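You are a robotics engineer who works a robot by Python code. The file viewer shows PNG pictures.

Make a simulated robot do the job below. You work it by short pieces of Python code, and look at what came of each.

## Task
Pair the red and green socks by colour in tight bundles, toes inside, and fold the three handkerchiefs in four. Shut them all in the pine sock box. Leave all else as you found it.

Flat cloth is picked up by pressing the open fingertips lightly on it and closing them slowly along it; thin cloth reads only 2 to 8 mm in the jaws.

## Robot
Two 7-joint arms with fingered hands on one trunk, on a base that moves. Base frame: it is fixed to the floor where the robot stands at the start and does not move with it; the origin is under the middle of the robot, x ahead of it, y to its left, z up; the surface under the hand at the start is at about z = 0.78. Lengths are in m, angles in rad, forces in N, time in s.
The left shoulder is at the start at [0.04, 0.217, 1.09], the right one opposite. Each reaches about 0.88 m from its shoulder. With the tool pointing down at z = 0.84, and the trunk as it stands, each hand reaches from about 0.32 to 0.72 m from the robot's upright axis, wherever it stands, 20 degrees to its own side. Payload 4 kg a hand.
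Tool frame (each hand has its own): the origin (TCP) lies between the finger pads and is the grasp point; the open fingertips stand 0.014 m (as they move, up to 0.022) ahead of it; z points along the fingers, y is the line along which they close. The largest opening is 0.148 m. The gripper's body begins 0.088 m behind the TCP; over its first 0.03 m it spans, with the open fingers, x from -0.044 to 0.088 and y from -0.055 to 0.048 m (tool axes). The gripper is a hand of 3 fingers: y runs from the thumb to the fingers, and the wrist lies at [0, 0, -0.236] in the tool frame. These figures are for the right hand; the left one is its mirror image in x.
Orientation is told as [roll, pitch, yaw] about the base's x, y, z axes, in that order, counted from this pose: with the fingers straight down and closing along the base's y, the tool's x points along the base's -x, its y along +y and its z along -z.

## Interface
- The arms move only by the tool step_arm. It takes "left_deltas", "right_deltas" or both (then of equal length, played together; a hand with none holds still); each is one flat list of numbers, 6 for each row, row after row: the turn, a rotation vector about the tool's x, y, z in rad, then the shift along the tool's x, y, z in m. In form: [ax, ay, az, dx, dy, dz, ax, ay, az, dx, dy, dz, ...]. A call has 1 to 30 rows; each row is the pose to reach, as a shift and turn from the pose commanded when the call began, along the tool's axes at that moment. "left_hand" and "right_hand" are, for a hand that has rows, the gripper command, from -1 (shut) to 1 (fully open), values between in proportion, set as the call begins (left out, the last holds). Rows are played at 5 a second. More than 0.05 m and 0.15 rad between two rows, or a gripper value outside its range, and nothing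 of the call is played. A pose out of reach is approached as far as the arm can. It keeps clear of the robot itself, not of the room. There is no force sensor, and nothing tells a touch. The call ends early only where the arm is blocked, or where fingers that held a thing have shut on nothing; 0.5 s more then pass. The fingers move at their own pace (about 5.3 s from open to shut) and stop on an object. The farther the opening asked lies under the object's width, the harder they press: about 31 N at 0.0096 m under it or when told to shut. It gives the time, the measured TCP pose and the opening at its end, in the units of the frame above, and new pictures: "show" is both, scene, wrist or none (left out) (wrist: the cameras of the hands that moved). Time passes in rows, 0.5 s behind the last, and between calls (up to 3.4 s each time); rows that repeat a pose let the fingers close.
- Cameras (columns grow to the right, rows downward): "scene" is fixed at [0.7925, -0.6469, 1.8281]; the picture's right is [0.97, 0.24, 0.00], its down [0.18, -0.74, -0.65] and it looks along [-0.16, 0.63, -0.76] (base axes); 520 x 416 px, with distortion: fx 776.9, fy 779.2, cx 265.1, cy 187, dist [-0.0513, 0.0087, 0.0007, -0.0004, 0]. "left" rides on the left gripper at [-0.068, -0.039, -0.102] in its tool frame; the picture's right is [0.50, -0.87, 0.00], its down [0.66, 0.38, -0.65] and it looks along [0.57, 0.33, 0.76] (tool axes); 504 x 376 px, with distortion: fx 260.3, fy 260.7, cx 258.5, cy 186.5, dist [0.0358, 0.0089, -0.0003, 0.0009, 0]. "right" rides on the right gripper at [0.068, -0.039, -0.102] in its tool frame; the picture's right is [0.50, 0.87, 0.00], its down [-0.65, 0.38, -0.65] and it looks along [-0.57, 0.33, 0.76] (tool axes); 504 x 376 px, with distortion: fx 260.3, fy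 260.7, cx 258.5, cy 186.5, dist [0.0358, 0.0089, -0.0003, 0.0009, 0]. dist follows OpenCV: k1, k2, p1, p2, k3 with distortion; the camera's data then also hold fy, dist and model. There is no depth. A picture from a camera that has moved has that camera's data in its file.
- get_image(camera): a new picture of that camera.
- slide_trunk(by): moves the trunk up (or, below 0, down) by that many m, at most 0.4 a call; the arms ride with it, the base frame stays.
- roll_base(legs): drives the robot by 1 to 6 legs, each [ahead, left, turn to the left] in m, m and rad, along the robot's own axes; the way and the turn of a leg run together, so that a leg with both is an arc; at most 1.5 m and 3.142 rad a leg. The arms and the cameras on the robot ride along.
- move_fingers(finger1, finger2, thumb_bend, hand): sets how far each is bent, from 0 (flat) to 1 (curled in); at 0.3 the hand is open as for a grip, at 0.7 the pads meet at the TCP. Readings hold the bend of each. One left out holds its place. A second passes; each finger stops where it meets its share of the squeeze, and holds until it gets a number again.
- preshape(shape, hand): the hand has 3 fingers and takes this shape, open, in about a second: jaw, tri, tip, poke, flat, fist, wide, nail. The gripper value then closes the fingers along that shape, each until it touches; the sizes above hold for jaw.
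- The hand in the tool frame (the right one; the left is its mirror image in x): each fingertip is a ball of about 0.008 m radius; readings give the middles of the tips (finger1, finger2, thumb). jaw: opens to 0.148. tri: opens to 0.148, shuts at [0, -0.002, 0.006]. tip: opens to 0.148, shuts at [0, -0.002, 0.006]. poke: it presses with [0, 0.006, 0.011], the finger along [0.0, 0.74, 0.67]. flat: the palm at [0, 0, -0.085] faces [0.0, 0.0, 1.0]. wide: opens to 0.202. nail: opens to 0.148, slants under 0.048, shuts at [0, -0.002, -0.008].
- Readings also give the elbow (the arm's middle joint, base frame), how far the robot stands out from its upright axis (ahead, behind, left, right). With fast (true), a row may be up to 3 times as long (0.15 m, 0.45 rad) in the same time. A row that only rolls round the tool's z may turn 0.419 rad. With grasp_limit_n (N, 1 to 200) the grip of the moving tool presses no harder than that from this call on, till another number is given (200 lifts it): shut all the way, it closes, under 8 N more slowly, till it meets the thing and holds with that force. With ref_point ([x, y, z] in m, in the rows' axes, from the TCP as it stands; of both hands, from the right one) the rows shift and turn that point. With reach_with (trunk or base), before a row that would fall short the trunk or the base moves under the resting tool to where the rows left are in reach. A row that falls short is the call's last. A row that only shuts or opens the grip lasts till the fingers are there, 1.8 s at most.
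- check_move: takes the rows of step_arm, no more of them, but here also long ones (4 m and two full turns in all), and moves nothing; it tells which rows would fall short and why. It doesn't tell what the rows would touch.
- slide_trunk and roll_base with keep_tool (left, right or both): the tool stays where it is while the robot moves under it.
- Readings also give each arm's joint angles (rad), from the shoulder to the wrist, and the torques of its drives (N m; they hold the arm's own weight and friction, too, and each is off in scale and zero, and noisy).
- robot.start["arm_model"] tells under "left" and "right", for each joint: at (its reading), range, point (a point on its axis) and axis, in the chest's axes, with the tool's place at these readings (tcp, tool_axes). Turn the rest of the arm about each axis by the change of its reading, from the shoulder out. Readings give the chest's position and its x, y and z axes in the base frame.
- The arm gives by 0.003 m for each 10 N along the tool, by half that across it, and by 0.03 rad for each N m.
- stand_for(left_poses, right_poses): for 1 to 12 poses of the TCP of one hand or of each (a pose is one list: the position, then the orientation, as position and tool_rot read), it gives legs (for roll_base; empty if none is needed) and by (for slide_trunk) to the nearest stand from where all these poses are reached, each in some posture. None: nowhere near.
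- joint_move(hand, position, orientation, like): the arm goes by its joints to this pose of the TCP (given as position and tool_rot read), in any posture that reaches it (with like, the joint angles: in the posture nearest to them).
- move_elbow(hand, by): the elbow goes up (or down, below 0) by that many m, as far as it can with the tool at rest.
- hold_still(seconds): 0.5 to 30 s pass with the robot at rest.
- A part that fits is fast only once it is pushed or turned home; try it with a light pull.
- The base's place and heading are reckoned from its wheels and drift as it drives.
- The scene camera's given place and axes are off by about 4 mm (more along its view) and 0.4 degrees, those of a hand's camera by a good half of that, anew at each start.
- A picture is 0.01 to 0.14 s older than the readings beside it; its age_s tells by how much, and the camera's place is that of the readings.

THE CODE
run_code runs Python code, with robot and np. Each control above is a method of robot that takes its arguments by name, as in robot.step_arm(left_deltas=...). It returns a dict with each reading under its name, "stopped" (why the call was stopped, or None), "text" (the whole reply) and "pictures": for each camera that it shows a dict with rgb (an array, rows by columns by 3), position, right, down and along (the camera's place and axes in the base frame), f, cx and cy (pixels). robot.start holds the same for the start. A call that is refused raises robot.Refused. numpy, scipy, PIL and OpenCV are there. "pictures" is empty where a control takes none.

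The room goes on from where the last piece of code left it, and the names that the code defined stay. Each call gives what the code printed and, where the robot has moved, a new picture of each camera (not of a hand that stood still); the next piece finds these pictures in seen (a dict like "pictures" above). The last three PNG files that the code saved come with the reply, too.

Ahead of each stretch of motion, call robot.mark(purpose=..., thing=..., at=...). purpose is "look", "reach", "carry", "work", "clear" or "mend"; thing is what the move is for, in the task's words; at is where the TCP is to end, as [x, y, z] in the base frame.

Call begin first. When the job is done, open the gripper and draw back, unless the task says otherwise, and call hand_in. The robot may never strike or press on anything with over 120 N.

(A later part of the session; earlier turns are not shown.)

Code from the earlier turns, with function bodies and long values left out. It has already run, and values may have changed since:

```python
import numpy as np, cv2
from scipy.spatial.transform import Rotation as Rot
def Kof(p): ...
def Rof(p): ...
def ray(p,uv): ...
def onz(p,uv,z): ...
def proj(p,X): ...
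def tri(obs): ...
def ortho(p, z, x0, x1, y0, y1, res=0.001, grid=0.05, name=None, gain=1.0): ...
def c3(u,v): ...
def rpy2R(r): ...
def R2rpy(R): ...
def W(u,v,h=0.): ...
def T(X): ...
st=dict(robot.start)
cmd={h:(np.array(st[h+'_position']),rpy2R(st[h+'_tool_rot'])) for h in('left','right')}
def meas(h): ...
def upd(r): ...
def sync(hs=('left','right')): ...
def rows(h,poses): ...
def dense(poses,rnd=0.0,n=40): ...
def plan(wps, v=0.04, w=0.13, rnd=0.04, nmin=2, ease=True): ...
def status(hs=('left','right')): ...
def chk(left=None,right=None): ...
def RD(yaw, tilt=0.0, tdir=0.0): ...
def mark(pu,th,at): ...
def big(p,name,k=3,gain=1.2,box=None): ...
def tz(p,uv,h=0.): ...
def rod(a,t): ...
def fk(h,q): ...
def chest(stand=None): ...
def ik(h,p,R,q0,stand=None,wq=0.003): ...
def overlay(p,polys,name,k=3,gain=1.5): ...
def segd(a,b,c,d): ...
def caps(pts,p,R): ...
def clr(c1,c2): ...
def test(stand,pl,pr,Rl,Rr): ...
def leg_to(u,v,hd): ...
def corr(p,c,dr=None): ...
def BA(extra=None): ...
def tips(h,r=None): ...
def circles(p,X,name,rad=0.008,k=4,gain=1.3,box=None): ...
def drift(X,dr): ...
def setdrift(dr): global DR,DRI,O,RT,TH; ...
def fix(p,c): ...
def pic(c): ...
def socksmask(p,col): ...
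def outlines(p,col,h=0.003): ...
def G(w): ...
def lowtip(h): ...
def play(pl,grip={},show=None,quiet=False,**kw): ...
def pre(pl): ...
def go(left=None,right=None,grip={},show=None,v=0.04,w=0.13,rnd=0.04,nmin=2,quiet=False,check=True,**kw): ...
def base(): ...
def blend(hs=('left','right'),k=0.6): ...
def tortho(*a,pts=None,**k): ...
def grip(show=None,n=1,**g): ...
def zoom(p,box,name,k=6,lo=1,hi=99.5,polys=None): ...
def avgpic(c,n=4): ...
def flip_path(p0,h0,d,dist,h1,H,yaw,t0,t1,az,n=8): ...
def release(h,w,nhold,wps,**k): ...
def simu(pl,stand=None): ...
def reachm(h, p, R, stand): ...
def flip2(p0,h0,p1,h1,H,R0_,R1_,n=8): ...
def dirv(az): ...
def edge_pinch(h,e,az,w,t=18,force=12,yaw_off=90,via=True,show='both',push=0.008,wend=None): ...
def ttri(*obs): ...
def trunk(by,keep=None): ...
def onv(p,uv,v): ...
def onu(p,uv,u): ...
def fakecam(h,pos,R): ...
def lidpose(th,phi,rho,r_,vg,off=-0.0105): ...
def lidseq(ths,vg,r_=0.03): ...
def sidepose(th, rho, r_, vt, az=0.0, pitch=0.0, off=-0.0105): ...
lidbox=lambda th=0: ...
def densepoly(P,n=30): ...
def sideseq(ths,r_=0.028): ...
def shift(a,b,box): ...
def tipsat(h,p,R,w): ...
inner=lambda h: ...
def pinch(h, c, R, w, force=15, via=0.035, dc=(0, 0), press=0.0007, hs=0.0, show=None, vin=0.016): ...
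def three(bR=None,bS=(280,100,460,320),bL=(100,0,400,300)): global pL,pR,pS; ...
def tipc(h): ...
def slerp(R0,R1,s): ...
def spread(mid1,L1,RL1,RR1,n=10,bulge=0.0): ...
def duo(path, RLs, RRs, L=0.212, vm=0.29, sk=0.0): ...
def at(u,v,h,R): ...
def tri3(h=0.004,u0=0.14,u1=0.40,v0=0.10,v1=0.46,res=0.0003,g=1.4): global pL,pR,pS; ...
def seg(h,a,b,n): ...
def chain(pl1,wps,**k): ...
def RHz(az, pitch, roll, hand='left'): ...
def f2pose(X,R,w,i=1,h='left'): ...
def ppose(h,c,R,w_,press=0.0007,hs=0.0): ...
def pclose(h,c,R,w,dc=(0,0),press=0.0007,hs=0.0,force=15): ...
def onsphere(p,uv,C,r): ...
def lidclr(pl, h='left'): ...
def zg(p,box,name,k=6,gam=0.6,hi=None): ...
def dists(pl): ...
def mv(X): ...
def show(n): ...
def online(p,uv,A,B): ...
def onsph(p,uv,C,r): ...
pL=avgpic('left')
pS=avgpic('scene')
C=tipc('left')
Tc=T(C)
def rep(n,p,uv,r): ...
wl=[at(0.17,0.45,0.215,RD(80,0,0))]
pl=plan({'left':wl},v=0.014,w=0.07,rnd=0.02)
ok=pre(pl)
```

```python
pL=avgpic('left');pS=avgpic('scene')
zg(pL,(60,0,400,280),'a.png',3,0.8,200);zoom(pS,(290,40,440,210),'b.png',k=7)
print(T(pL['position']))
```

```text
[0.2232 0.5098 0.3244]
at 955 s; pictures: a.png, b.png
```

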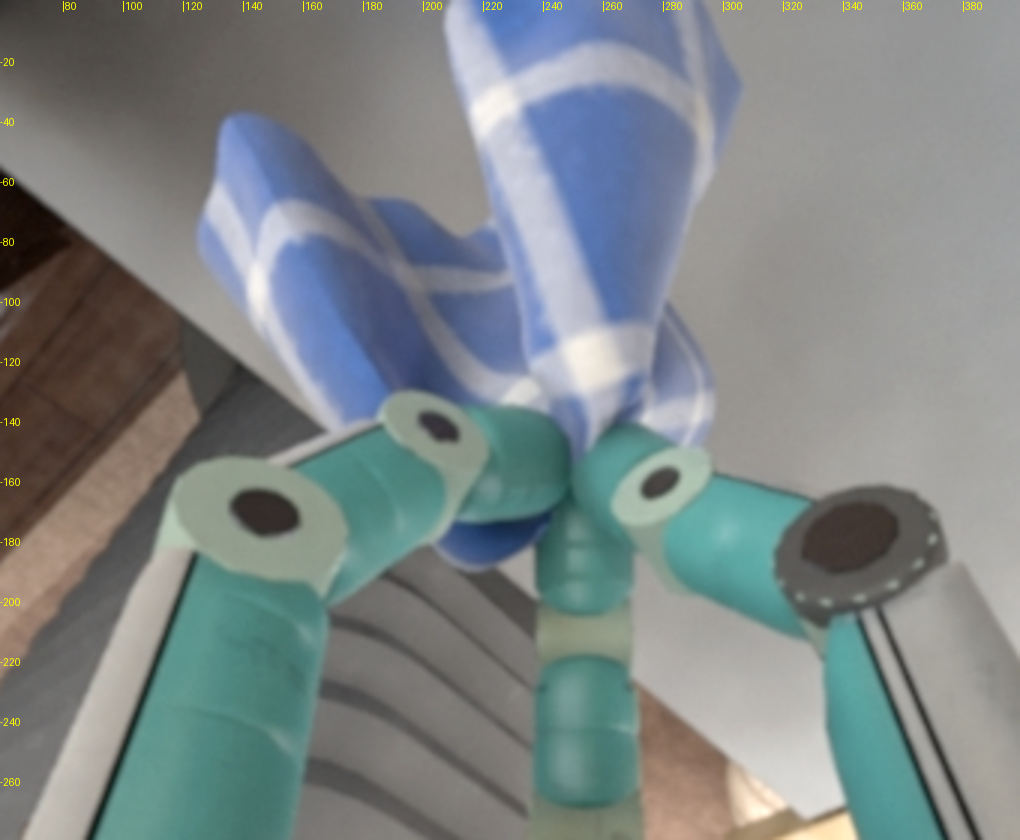

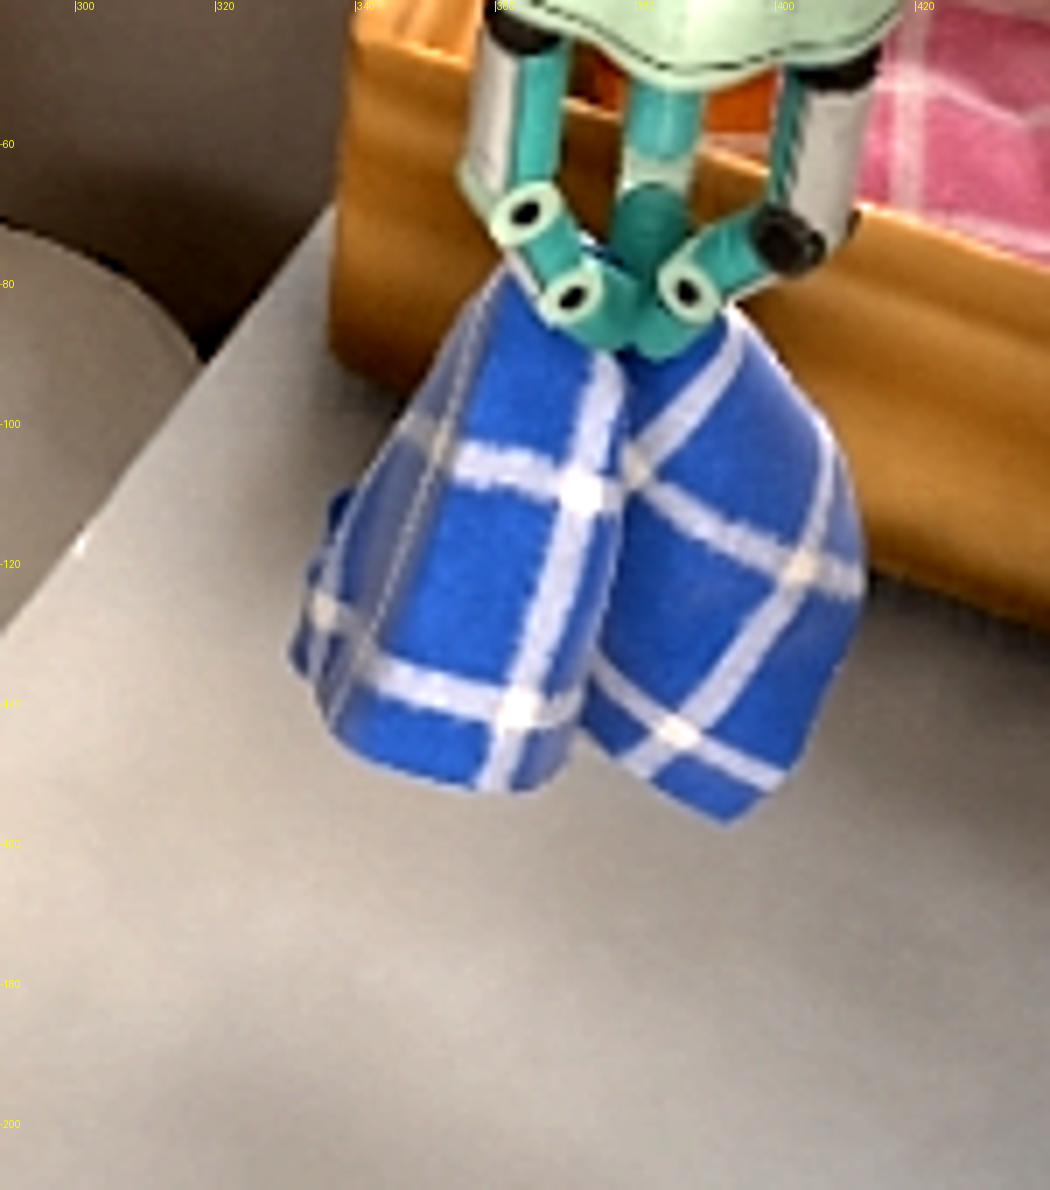

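```python
C=tipc('left');Tc=T(C);print(Tc)
def rep2(n,*obs):
    X=ttri(*obs);d=X-Tc;print('   ',n,'r',round(np.linalg.norm(d),3),'az',round(np.degrees(np.arctan2(d[1],d[0]))),'drop',round(np.degrees(np.arctan2(-d[2],np.hypot(*d[:2])))))
rep2('low left corner',(pL,(306,28)),(pS,(393,157)))
rep2('low x',(pL,(293,40)),(pS,(403,121)))
rep2('R crease end',(pL,(297,130)),(pS,(360,152)))
rep('R crease end',pS,(360,152),0.125)
rep('R crease x1',pS,(372,110),0.055)
rep('low x center',pS,(380,106),0.06)
rep('low x bottom',pS,(386,144),0.14)
rep('L crease x2',pL,(222,35),0.09)
rep('L crease x1',pL,(257,119),0.04)
rep('fold end',pL,(127,75),0.12)
rep('fold lobe',pL,(138,39),0.13)
rep('top-left valley',pL,(190,66),0.15)
rep('top-left corner',pL,(222,74),0.175)
rep('R tip',pS,(331,134),0.17)
```

```text
[0.17  0.45  0.215]
[0.2195 0.4498 0.0676] [array([-5.3,  7.4]), array([3.8, 0.9])]
    low left corner r 0.155 az 0 drop 71
[0.2146 0.4672 0.1385] [array([-1. ,  1.3]), array([0.5, 0.2])]
    low x r 0.09 az 21 drop 58
[0.1727 0.3968 0.1054] [array([-1.6,  1.6]), array([1. , 0.6])]
    R crease end r 0.122 az -87 drop 64
R crease end True [0.169 0.402 0.099] az -92 drop 68 S [[360. 152.]] L [[288. 127.]]
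R crease x1 True [0.165 0.443 0.161] az -125 drop 81 S [[372. 110.]] L [[257. 131.]]
low x center True [0.171 0.463 0.156] az 83 drop 78 S [[380. 106.]] L [[245. 101.]]
low x bottom True [0.193 0.462 0.077] az 27 drop 79 S [[386. 144.]] L [[268.  49.]]
L crease x2 True [0.184 0.498 0.14 ] az 74 drop 56 S [[394. 103.]] L [[222.  35.]]
L crease x1 True [0.176 0.455 0.176] az 42 drop 79 S [[382. 101.]] L [[257. 119.]]
fold end True [0.116 0.523 0.137] az 127 drop 41 S [[364.  83.]] L [[127.  75.]]
fold lobe True [0.133 0.532 0.121] az 114 drop 46 S [[374.  90.]] L [[138.  39.]]
top-left valley True [0.131 0.496 0.077] az 130 drop 66 S [[362. 120.]] L [[190.  66.]]
top-left corner True [0.138 0.468 0.044] az 151 drop 78 S [[357. 144.]] L [[222.  74.]]
R tip True [0.094 0.449 0.063] az -179 drop 63 S [[331. 134.]] L [[203. 121.]]
at 955 s; pictures: none, as the robot has not moved
```

```python
wl=[at(0.17,0.46,0.21,RD(30)),at(0.168,0.475,0.205,RD(-20)),at(0.165,0.49,0.20,RD(-72))]
pl=plan({'left':wl},v=0.014,w=0.12,rnd=0.0);ok=pre(pl);print(ok,len(pl['left']));lidclr(pl);simu(pl)
if ok:
    mark('carry','blue handkerchief',wl[-1][0]);play(pl);print(st['left_fingertips'])
```

```text
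True 25
[(235, 197, 0), (234, 196, 0), (233, 195, 0), (233, 193, 0), (232, 192, 0), (231, 191, 0), (230, 189, 0), (229, 188, 0), (228, 186, 0), (228, 185, 0), (227, 183, 0), (226, 181, 0), (225, 179, 0), (224, 178, 0), (223, 176, 0), (222, 174, 0), (221, 172, 0), (221, 171, 0), (220, 169, 0), (219, 168, 0), (219, 166, 0), (218, 164, 0), (218, 163, 0), (217, 161, 0), (217, 161, 0)]
[ 1.99  0.91 -1.86  2.15 -1.88  1.78 -2.1 ]
[(0, 0, 303), (0, 0, 303), (0, 0, 303), (0, 0, 303), (0, 0, 303), (0, 0, 303), (0, 0, 303), (0, 0, 303), (0, 0, 303), (0, 0, 303), (0, 0, 303), (0, 0, 303), (0, 0, 303), (0, 0, 303), (0, 0, 303), (0, 0, 303), (0, 0, 303), (0, 0, 303), (0, 0, 303), (0, 0, 303), (0, 0, 303), (0, 0, 303), (0, 0, 303), (0, 0, 303), (0, 0, 303)]
{'left': array([ 1.9878,  0.9091, -1.8567,  2.1537, -1.8838,  1.7761, -2.1001]), 'right': array([ 1.6767,  0.9692, -1.7343,  2.0564, -1.95  ,  1.2065, -1.2317])}
left T [0.1655 0.49   0.2065] err mm [ 0.5 -0.1  0.5] rot err 0.005 w 0.0 q [1.974, 0.916, -1.843, 2.171, -1.894, 1.777, -2.087] elb [0.0571 0.7496 0.457 ]
[[-0.011, 0.0061, 0.0055], [0.0037, 0.0047, 0.0061], [0.0002, -0.004, 0.0067]]
at 961 s; pictures: scene, left
```

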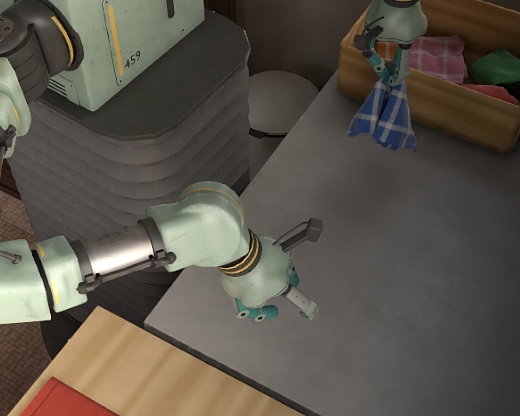

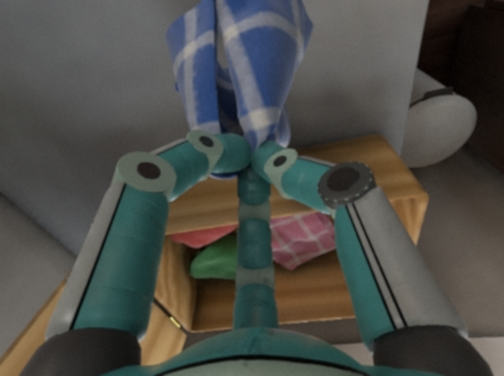

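```python
pL=avgpic('left');pS=avgpic('scene')
zg(pL,(60,0,400,280),'a.png',3,0.8,200);zoom(pS,(310,30,460,200),'b.png',k=7)
print(T(pL['position']))
```

```text
[0.1492 0.4125 0.3091]
at 961 s; pictures: a.png, b.png
```

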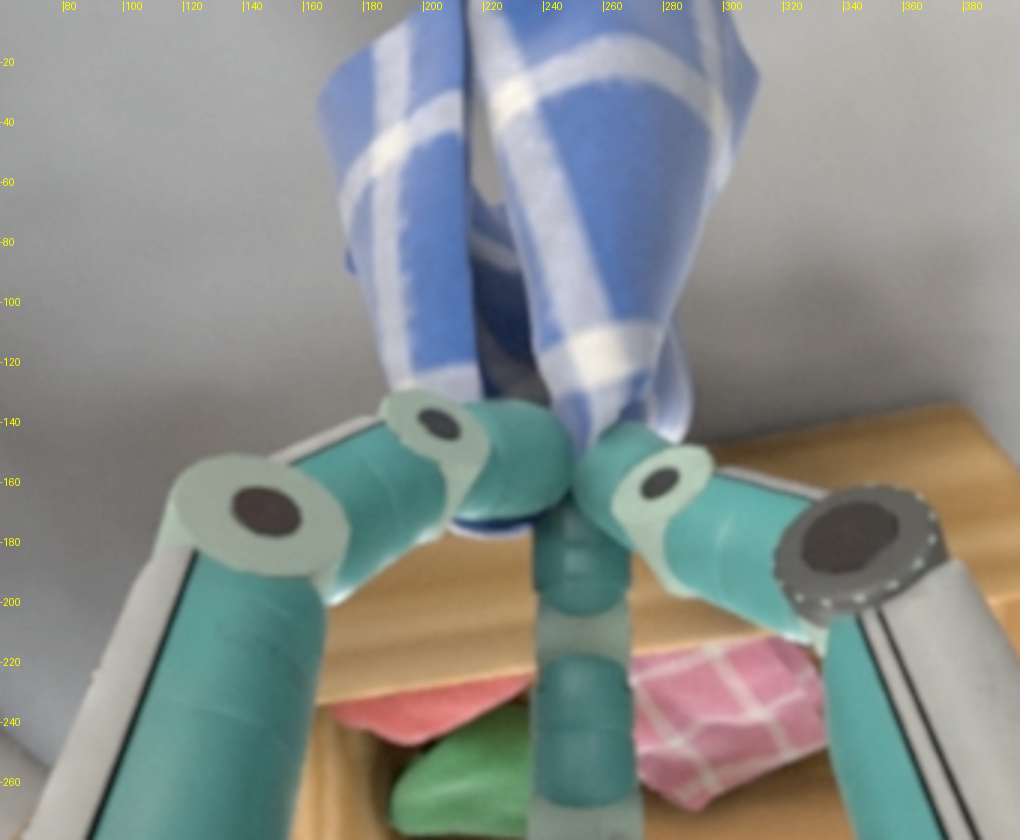

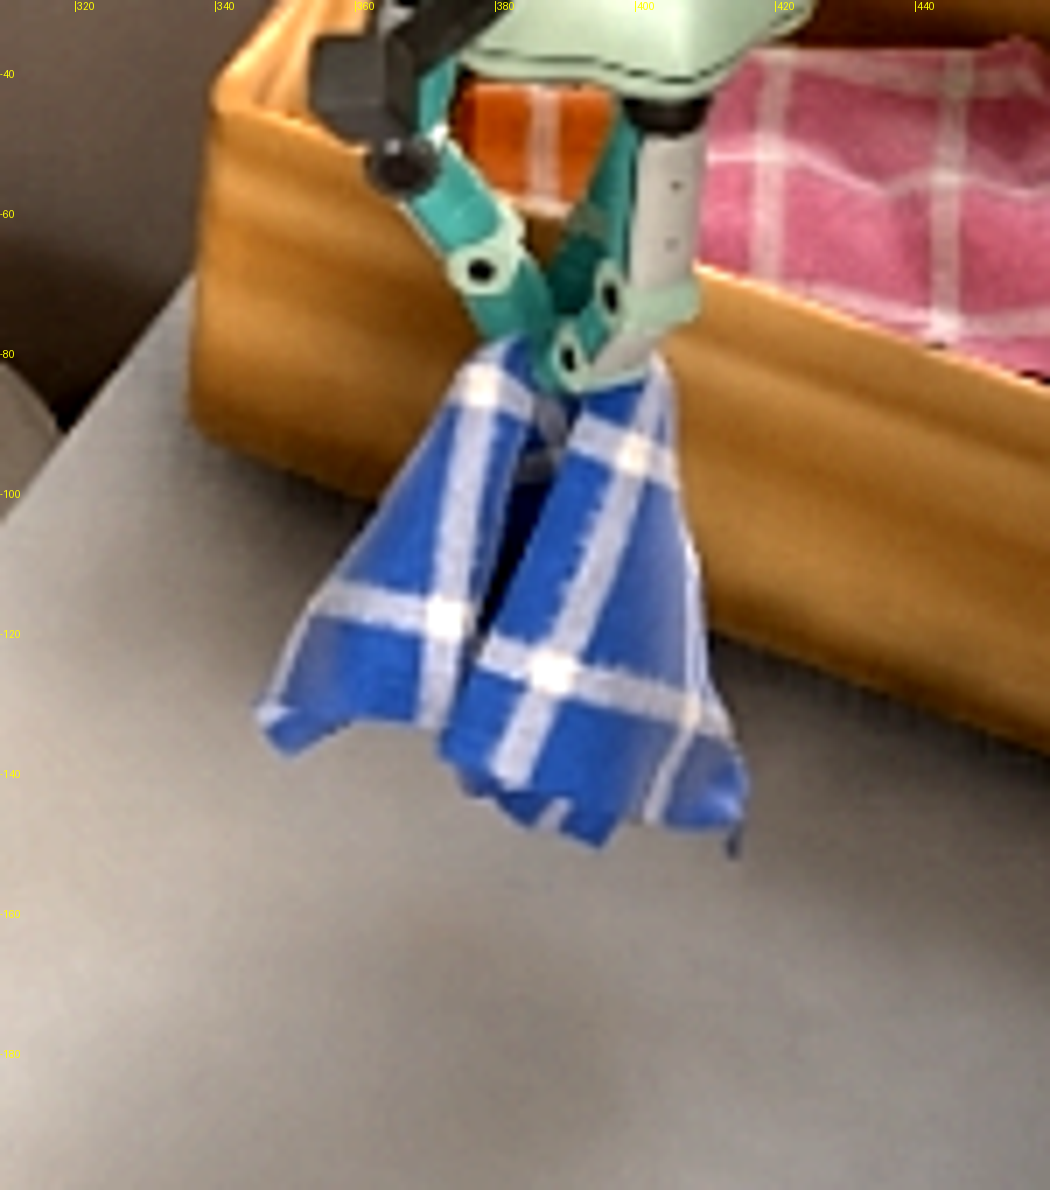

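```python
wl=[at(0.165,0.515,0.195,RD(-7))]
pl=plan({'left':wl},v=0.014,w=0.10,rnd=0.0);ok=pre(pl);print(ok,len(pl['left']))
if ok:
    mark('carry','blue handkerchief',wl[-1][0]);play(pl);print(st['left_fingertips'])
```

```text
True 14
left T [0.1656 0.5155 0.2014] err mm [0.8 0.3 0.4] rot err 0.002 w 0.0 q [1.894, 0.995, -1.766, 2.175, -1.977, 1.861, -1.042] elb [0.0431 0.7696 0.438 ]
[[-0.0111, 0.007, 0.0054], [0.0037, 0.0047, 0.0061], [0.0002, -0.004, 0.0067]]
at 964 s; pictures: scene, left
```

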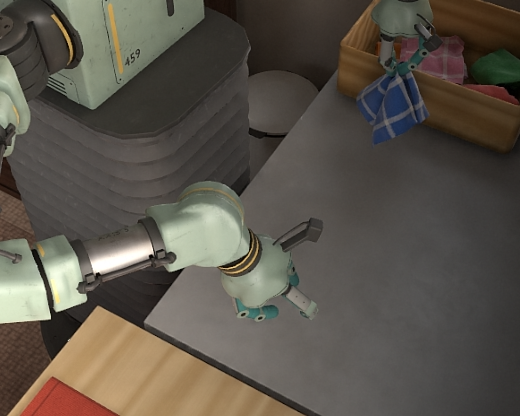

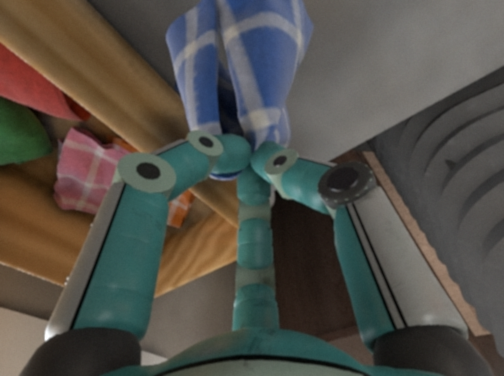

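```python
pL=avgpic('left');pS=avgpic('scene')
zg(pL,(60,0,400,280),'a.png',3,0.8,200);zoom(pS,(320,20,470,190),'b.png',k=7)
print(T(pL['position']))
```

```text
[0.2299 0.4668 0.3035]
at 964 s; pictures: a.png, b.png
```

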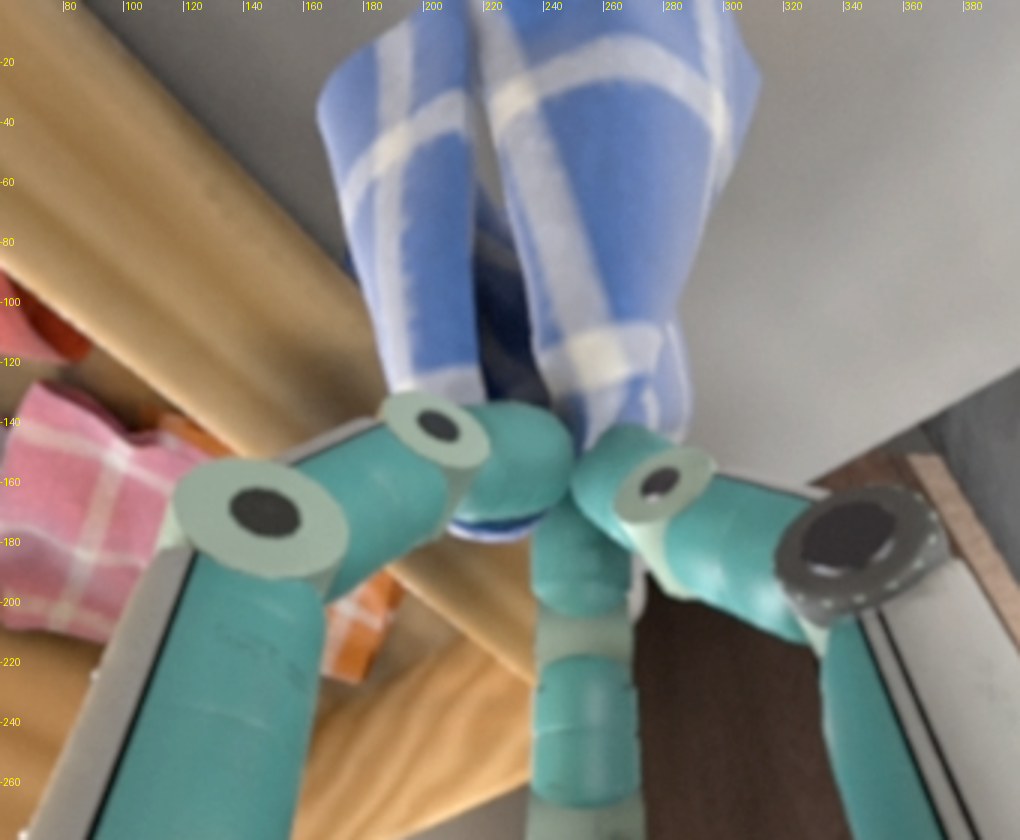

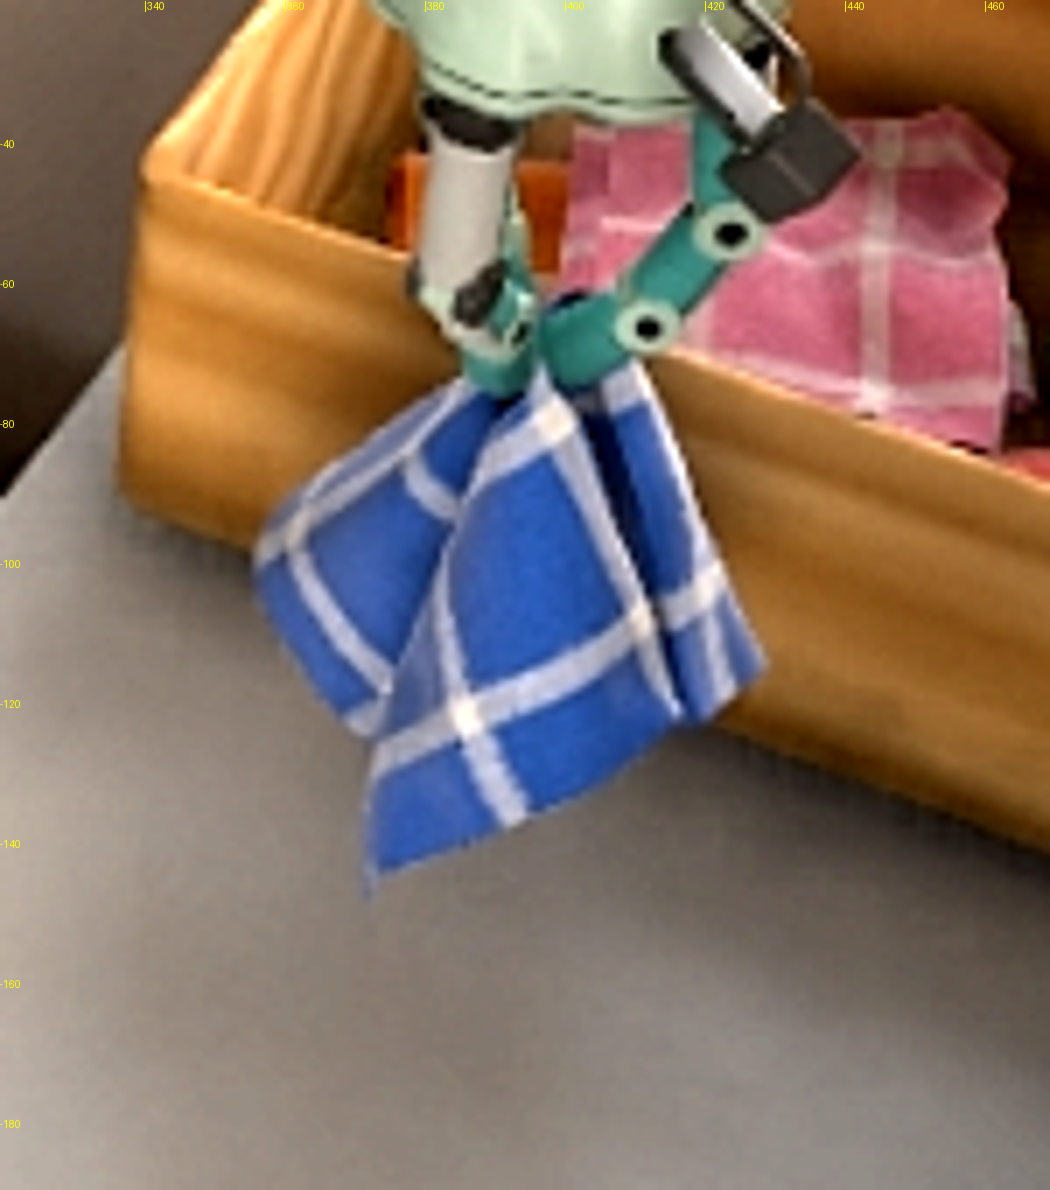

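```python
wl=[at(0.165,0.60,0.19,RD(-10)),at(0.165,0.665,0.172,RD(-30))]
pl=plan({'left':wl},v=0.014,w=0.08,rnd=0.02);ok=pre(pl);print(ok,len(pl['left']));lidclr(pl)
if ok:
    mark('carry','blue handkerchief',wl[-1][0]);play(pl);print(st['left_fingertips'])
    pL=avgpic('left');pS=avgpic('scene')
    zg(pL,(60,0,440,280),'a.png',3,0.8,200);zoom(pS,(350,0,500,170),'b.png',k=7)
```

```text
True 13
[(204, 140, 0), (200, 135, 0), (196, 129, 0), (193, 123, 0), (190, 118, 0), (188, 115, 0), (186, 111, 0), (186, 108, 0), (185, 104, 0), (184, 101, 0), (184, 97, 0), (183, 94, 0), (183, 93, 0)]
[ 2.01  1.33 -1.95  2.03 -2.07  1.91 -1.95]
left T [0.1652 0.6646 0.1789] err mm [ 0.1 -0.4  0.9] rot err 0.005 w 0.0 q [1.984, 1.34, -1.925, 2.044, -2.082, 1.908, -1.934] elb [-0.0594  0.8371  0.407 ]
[[-0.011, 0.0061, 0.005], [0.0037, 0.0047, 0.0061], [0.0002, -0.004, 0.0067]]
at 968 s; pictures: scene, left, a.png, b.png
```

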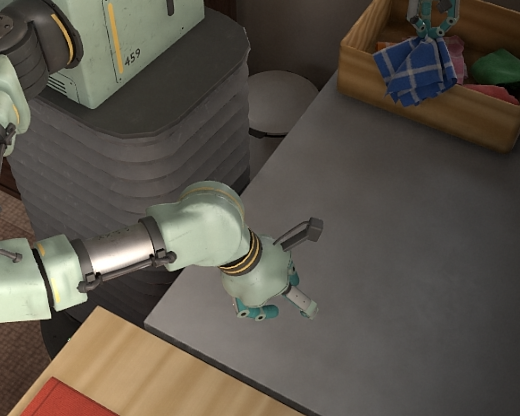

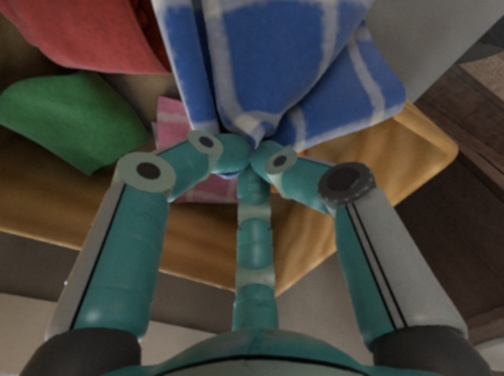

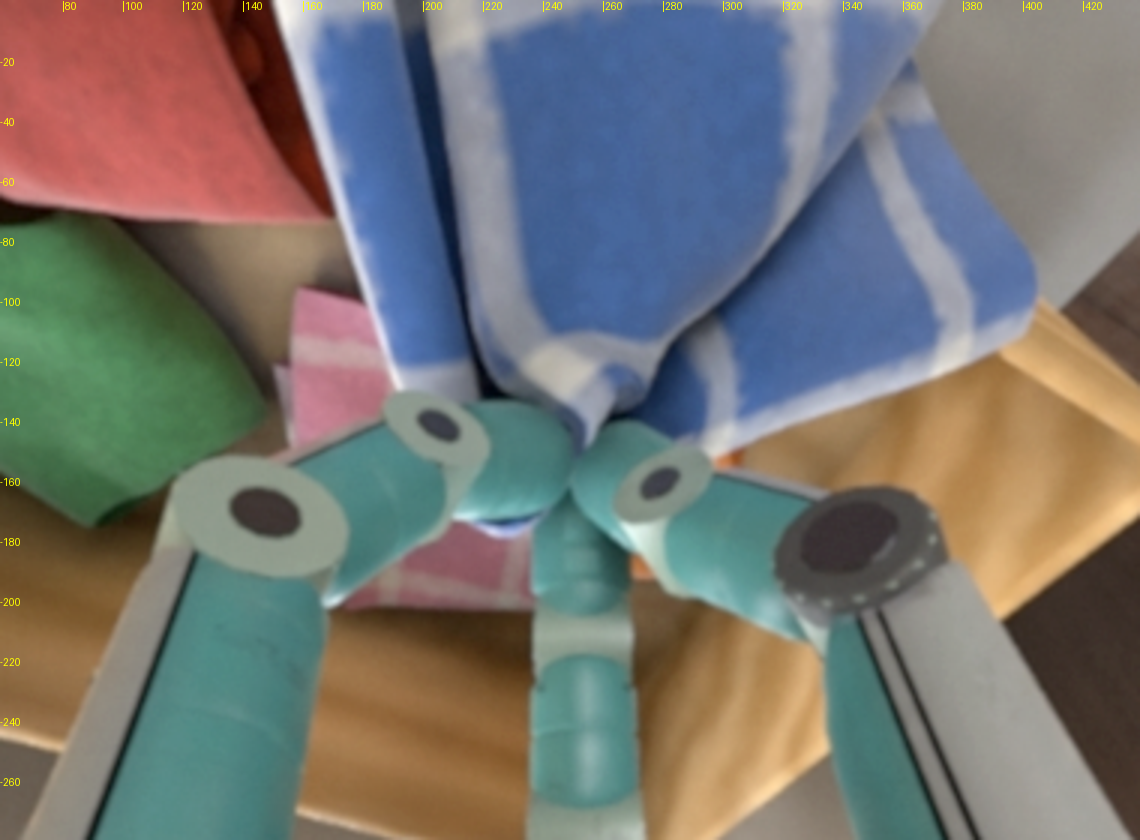

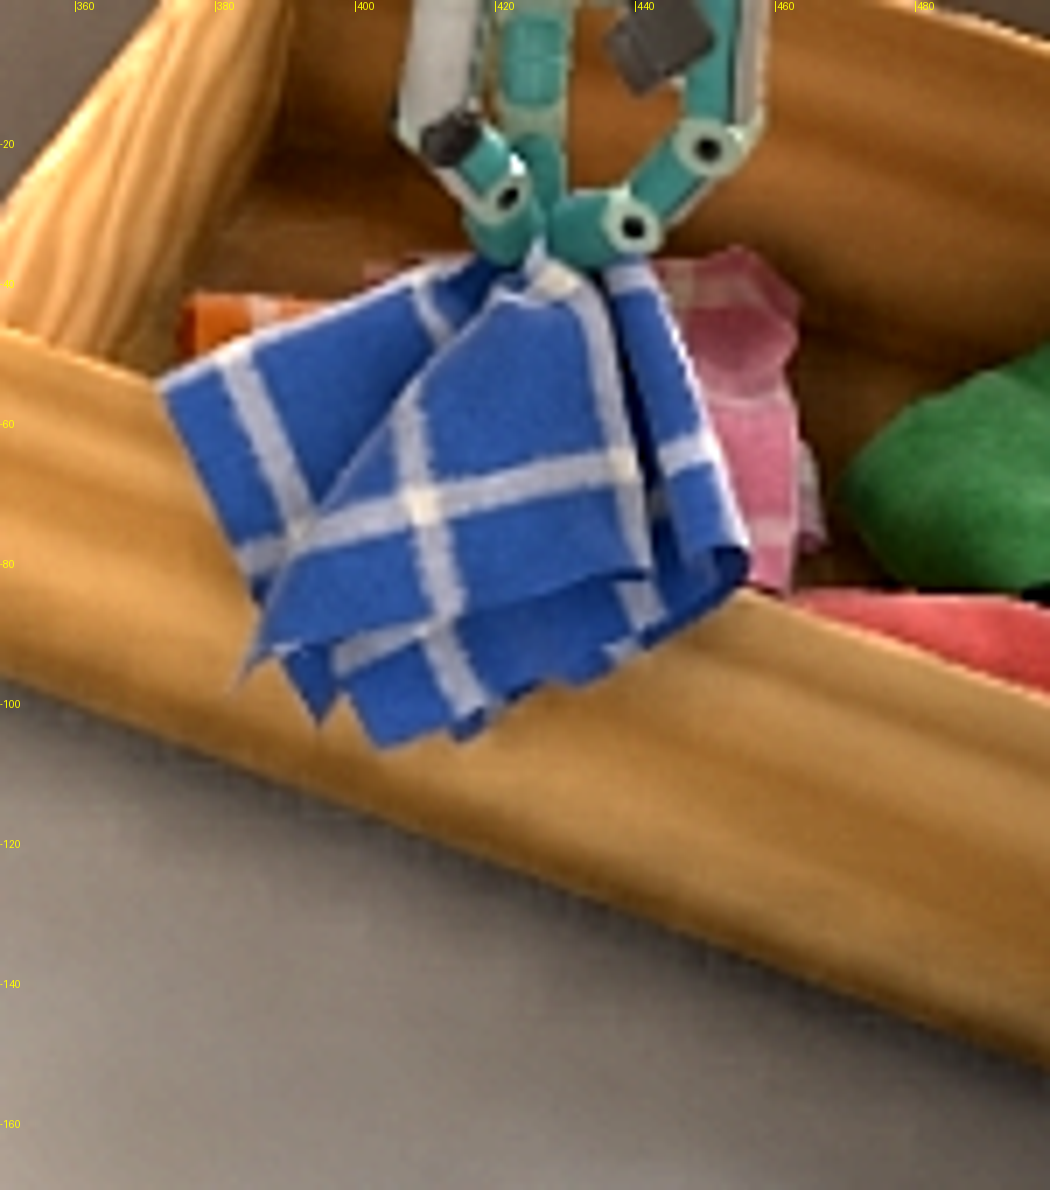

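```python
C=tipc('left');Tc=T(C);print(Tc)
rep2('L x2',(pL,(212,7)),(pS,(438,66)))
rep2('L x1',(pL,(245,121)),(pS,(428,39)))
rep2('F x2',(pL,(158,3)),(pS,(451,63)))
rep2('R end',(pL,(402,103)),(pS,(372,55)))
rep2('R x2',(pL,(377,116)),(pS,(383,51)))
rep2('6 x',(pL,(328,-3)),(pS,(409,71)))
rep2('R low x',(pL,(352,33)),(pS,(391,75)))
rep('L end',pS,(441,81),0.118)
rep('F end',pS,(455,78),0.122)
rep('5 stripe end',pS,(442,88),0.125)
rep('6 stripe end',pS,(413,87),0.13)
rep('6 corner',pS,(383,98),0.17)
rep('corner',pS,(395,103),0.175);rep('corner',pS,(404,106),0.175);rep('corner',pS,(415,105),0.17)
print(Rot.from_matrix(cmd['right'][1]).as_rotvec(),T(tipc('right')),st['right_joint angles'])
```

```text
[0.165 0.665 0.172]
[0.2152 0.6192 0.1455] [array([-0.4, -0.1]), array([-0.1, -0. ])]
    L x2 r 0.073 az -42 drop 21
[0.1828 0.6443 0.1749] [array([2.6, 1.1]), array([0.7, 0.2])]
    L x1 r 0.027 az -49 drop -6
[0.2341 0.628  0.1537] [array([-2.3, -0.1]), array([-0.5,  0.1])]
    F x2 r 0.08 az -28 drop 13
[0.0947 0.6092 0.1258] [array([1.8, 2.4]), array([0.6, 0.8])]
    R end r 0.101 az -142 drop 27
[0.1095 0.6206 0.135 ] [array([0., 0.]), array([0., 0.])]
    R x2 r 0.08 az -141 drop 27
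[0.1725 0.5915 0.1364] [array([-0.3, -0.2]), array([-0.1, -0. ])]
    6 x r 0.082 az -84 drop 26
[0.1411 0.5964 0.108 ] [array([2.6, 2. ]), array([0.8, 0.6])]
    R low x r 0.097 az -109 drop 41
L end True [0.213 0.677 0.065] az 14 drop 65 S [[441.  81.]] L [[199.  72.]]
F end True [0.236 0.686 0.075] az 17 drop 53 S [[455.  78.]] L [[163.  71.]]
5 stripe end True [0.221 0.665 0.06 ] az 0 drop 64 S [[442.  88.]] L [[196.  50.]]
6 stripe end True [0.166 0.66  0.042] az -75 drop 88 S [[413.  87.]] L [[261.  74.]]
6 corner True [0.118 0.635 0.011] az -147 drop 71 S [[383.  98.]] L [[316.  66.]]
corner True [ 0.141  0.645 -0.   ] az -141 drop 80 S [[395. 103.]] L [[290.  61.]]
corner True [ 0.159  0.648 -0.002] az -110 drop 84 S [[404. 106.]] L [[273.  53.]]
corner True [0.178 0.656 0.003] az -33 drop 85 S [[415. 105.]] L [[252.  52.]]
[-2.8464 -0.1019 -0.5573] [0.22  0.06  0.145] [1.663, 0.974, -1.738, 2.07, -1.967, 1.194, -1.218]
at 968 s; pictures: none, as the robot has not moved
```

```python
def handpts(p,R,w,h='left'):
    rt=w/2+0.008;s=1 if h=='right' else -1;out=[]
    for d in([0.866,0.5],[-0.866,0.5],[0,-1]):
        d=np.array(d);P=[(rt,0.006,0.009),(rt+0.014,-0.013,0.01),(0.047+0.45*(rt-0.008),-0.04,0.012),(0.042,-0.09,0.013)]
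        for a,b in zip(P[:-1],P[1:]):
            for t in(0,0.5,1):
                q=np.array(a)*(1-t)+np.array(b)*t;out.append((p+R@np.array([*(d*q[0]),q[1]]),q[2]))
    out.append((p+R@np.array([0,0,-0.14]),0.055));out.append((p+R@np.array([s*0.075,-0.043,-0.115]),0.022))
    return out
WALLS=[((0.019,0.615,0),(0.378,0.625,0.12)),((0.019,0.873,0),(0.378,0.883,0.12)),((0.019,0.615,0),(0.029,0.883,0.12)),((0.368,0.615,0),(0.378,0.883,0.12))]
def boxclr(poses,w,h='left'):
    res=[]
    for p,R in poses:
        m=9
        for X,r in handpts(p,R,w,h):
            X=T(X)
            for lo,hi in WALLS: m=min(m,np.linalg.norm(np.maximum(0,np.maximum(np.array(lo)-X,X-np.array(hi))))-r)
        res.append(round(m*1000))
    return res
RBv=RD(-38,11,85)
wl=[at(0.172,0.72,0.15,RD(-33,3,85)),at(0.181,0.775,0.095,RD(-36,8,85)),at(0.187,0.806,0.058,RBv)]
pl=plan({'left':wl},v=0.013,w=0.08,rnd=0.03);ok=pre(pl);print(ok,len(pl['left']),boxclr(pl['left'],0.0),boxclr(pl['left'][-1:],0.034));lidclr(pl)
```

```text
True 17 [54, 56, 62, 68, 73, 75, 76, 77, 79, 78, 67, 57, 47, 37, 29, 23, 21] [14]
[(182, 91, 0), (181, 88, 0), (179, 84, 0), (176, 79, 0), (174, 73, 0), (172, 67, 0), (169, 59, 0), (166, 51, 0), (164, 42, 0), (161, 34, 0), (158, 25, 0), (155, 16, 0), (152, 7, 0), (149, -3, 0), (146, -12, 0), (144, -19, 0), (143, -23, 0)]
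[ 1.79  1.38 -2.09  1.74 -2.24  1.59 -2.23]
at 968 s; pictures: scene
```

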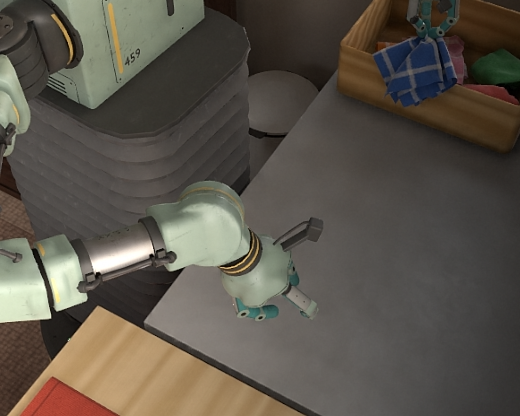

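```python
wl=[at(0.172,0.72,0.15,RD(-33,3,85)),at(0.181,0.777,0.097,RD(-36,8,85)),at(0.188,0.813,0.058,RBv)]
pl=plan({'left':wl},v=0.013,w=0.08,rnd=0.03);ok=pre(pl);print(ok,len(pl['left']),boxclr(pl['left'][-2:],0.0),boxclr(pl['left'][-1:],0.03))
if ok:
    mark('carry','blue handkerchief',wl[-1][0]);play(pl);print(st['left_fingertips'])
    pL=avgpic('left');pS=avgpic('scene')
    zg(pL,(0,0,504,300),'a.png',2,0.8,200);zoom(pS,(350,0,500,110),'b.png',k=8)
```

```text
True 17 [17, 14] [8]
left T [0.1882 0.812  0.0642] err mm [0.3 0.1 0.3] rot err 0.003 w 0.0 q [1.768, 1.396, -2.077, 1.726, -2.238, 1.573, -2.241] elb [-0.0739  0.8444  0.378 ]
[[-0.011, 0.0061, 0.005], [0.0037, 0.0047, 0.0061], [0.0002, -0.004, 0.0067]]
at 972 s; pictures: scene, left, a.png, b.png
```

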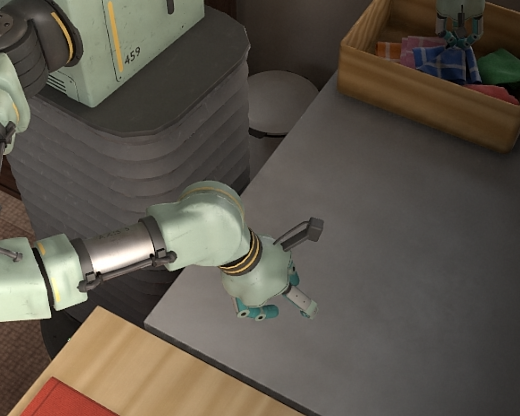

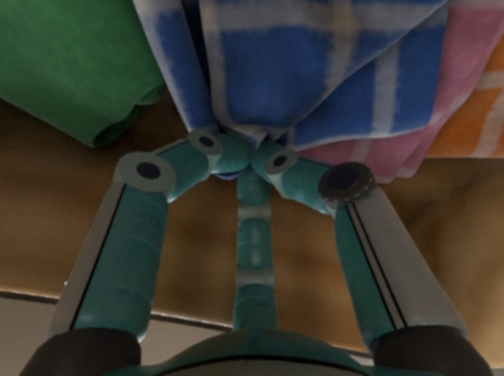

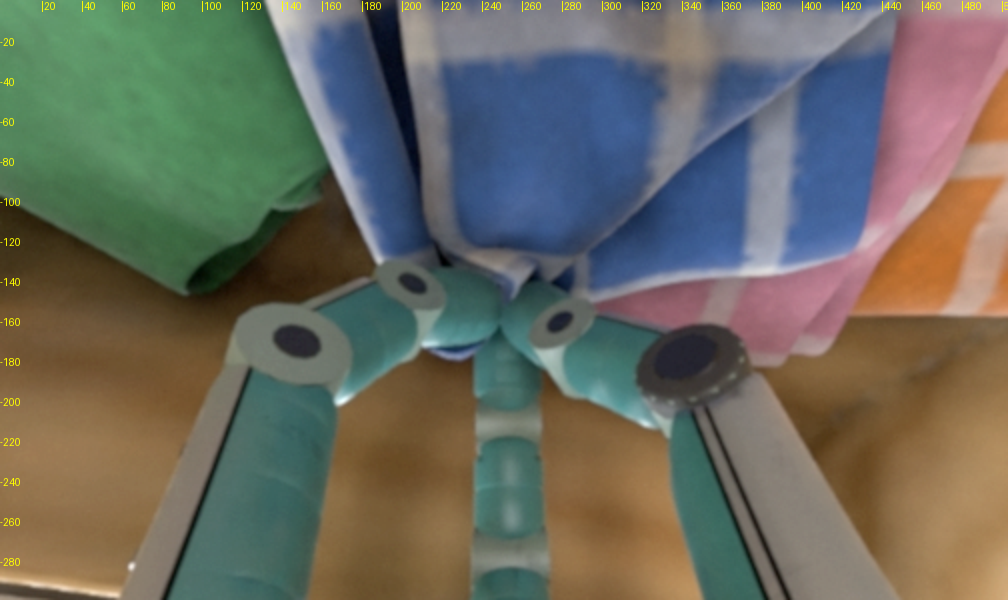

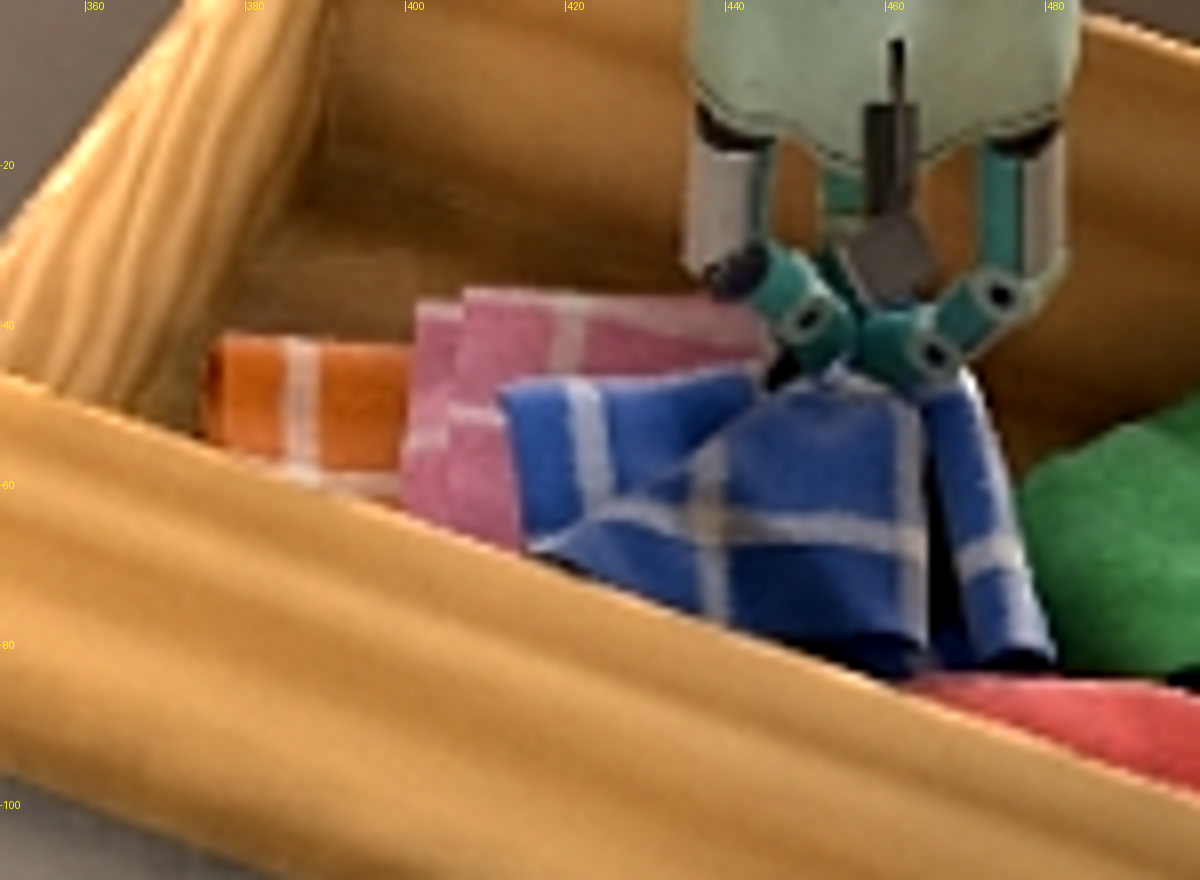

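```python
mark('clear','blue handkerchief',W(0.185,0.74,0.19))
release('left',0.028,3,[at(0.189,0.812,0.066,RBv),at(0.189,0.806,0.105,RBv),at(0.187,0.78,0.16,RD(-34,5,85)),at(0.185,0.745,0.19,RD(-25))],v=0.016)
pL=avgpic('left');pS=avgpic('scene')
zg(pL,(80,0,440,240),'a.png',3,0.8,200);zoom(pS,(380,10,500,100),'b.png',k=9)
tortho(pL,0.04,0.04,0.32,0.62,0.88,0.0003,0.02,'c.png',1.6);pV1=pL;print(T(pL['position']))
```

```text
left T [0.1849 0.7454 0.1969] err mm [0.  0.4 0.9] rot err 0.002 w 0.0295 q [2.005, 1.401, -1.899, 1.801, -2.155, 2.023, -2.21] elb [-0.0793  0.8449  0.404 ]
[0.2306 0.6794 0.2992]
at 976 s; pictures: scene, left, a.png, b.png, c.png
```

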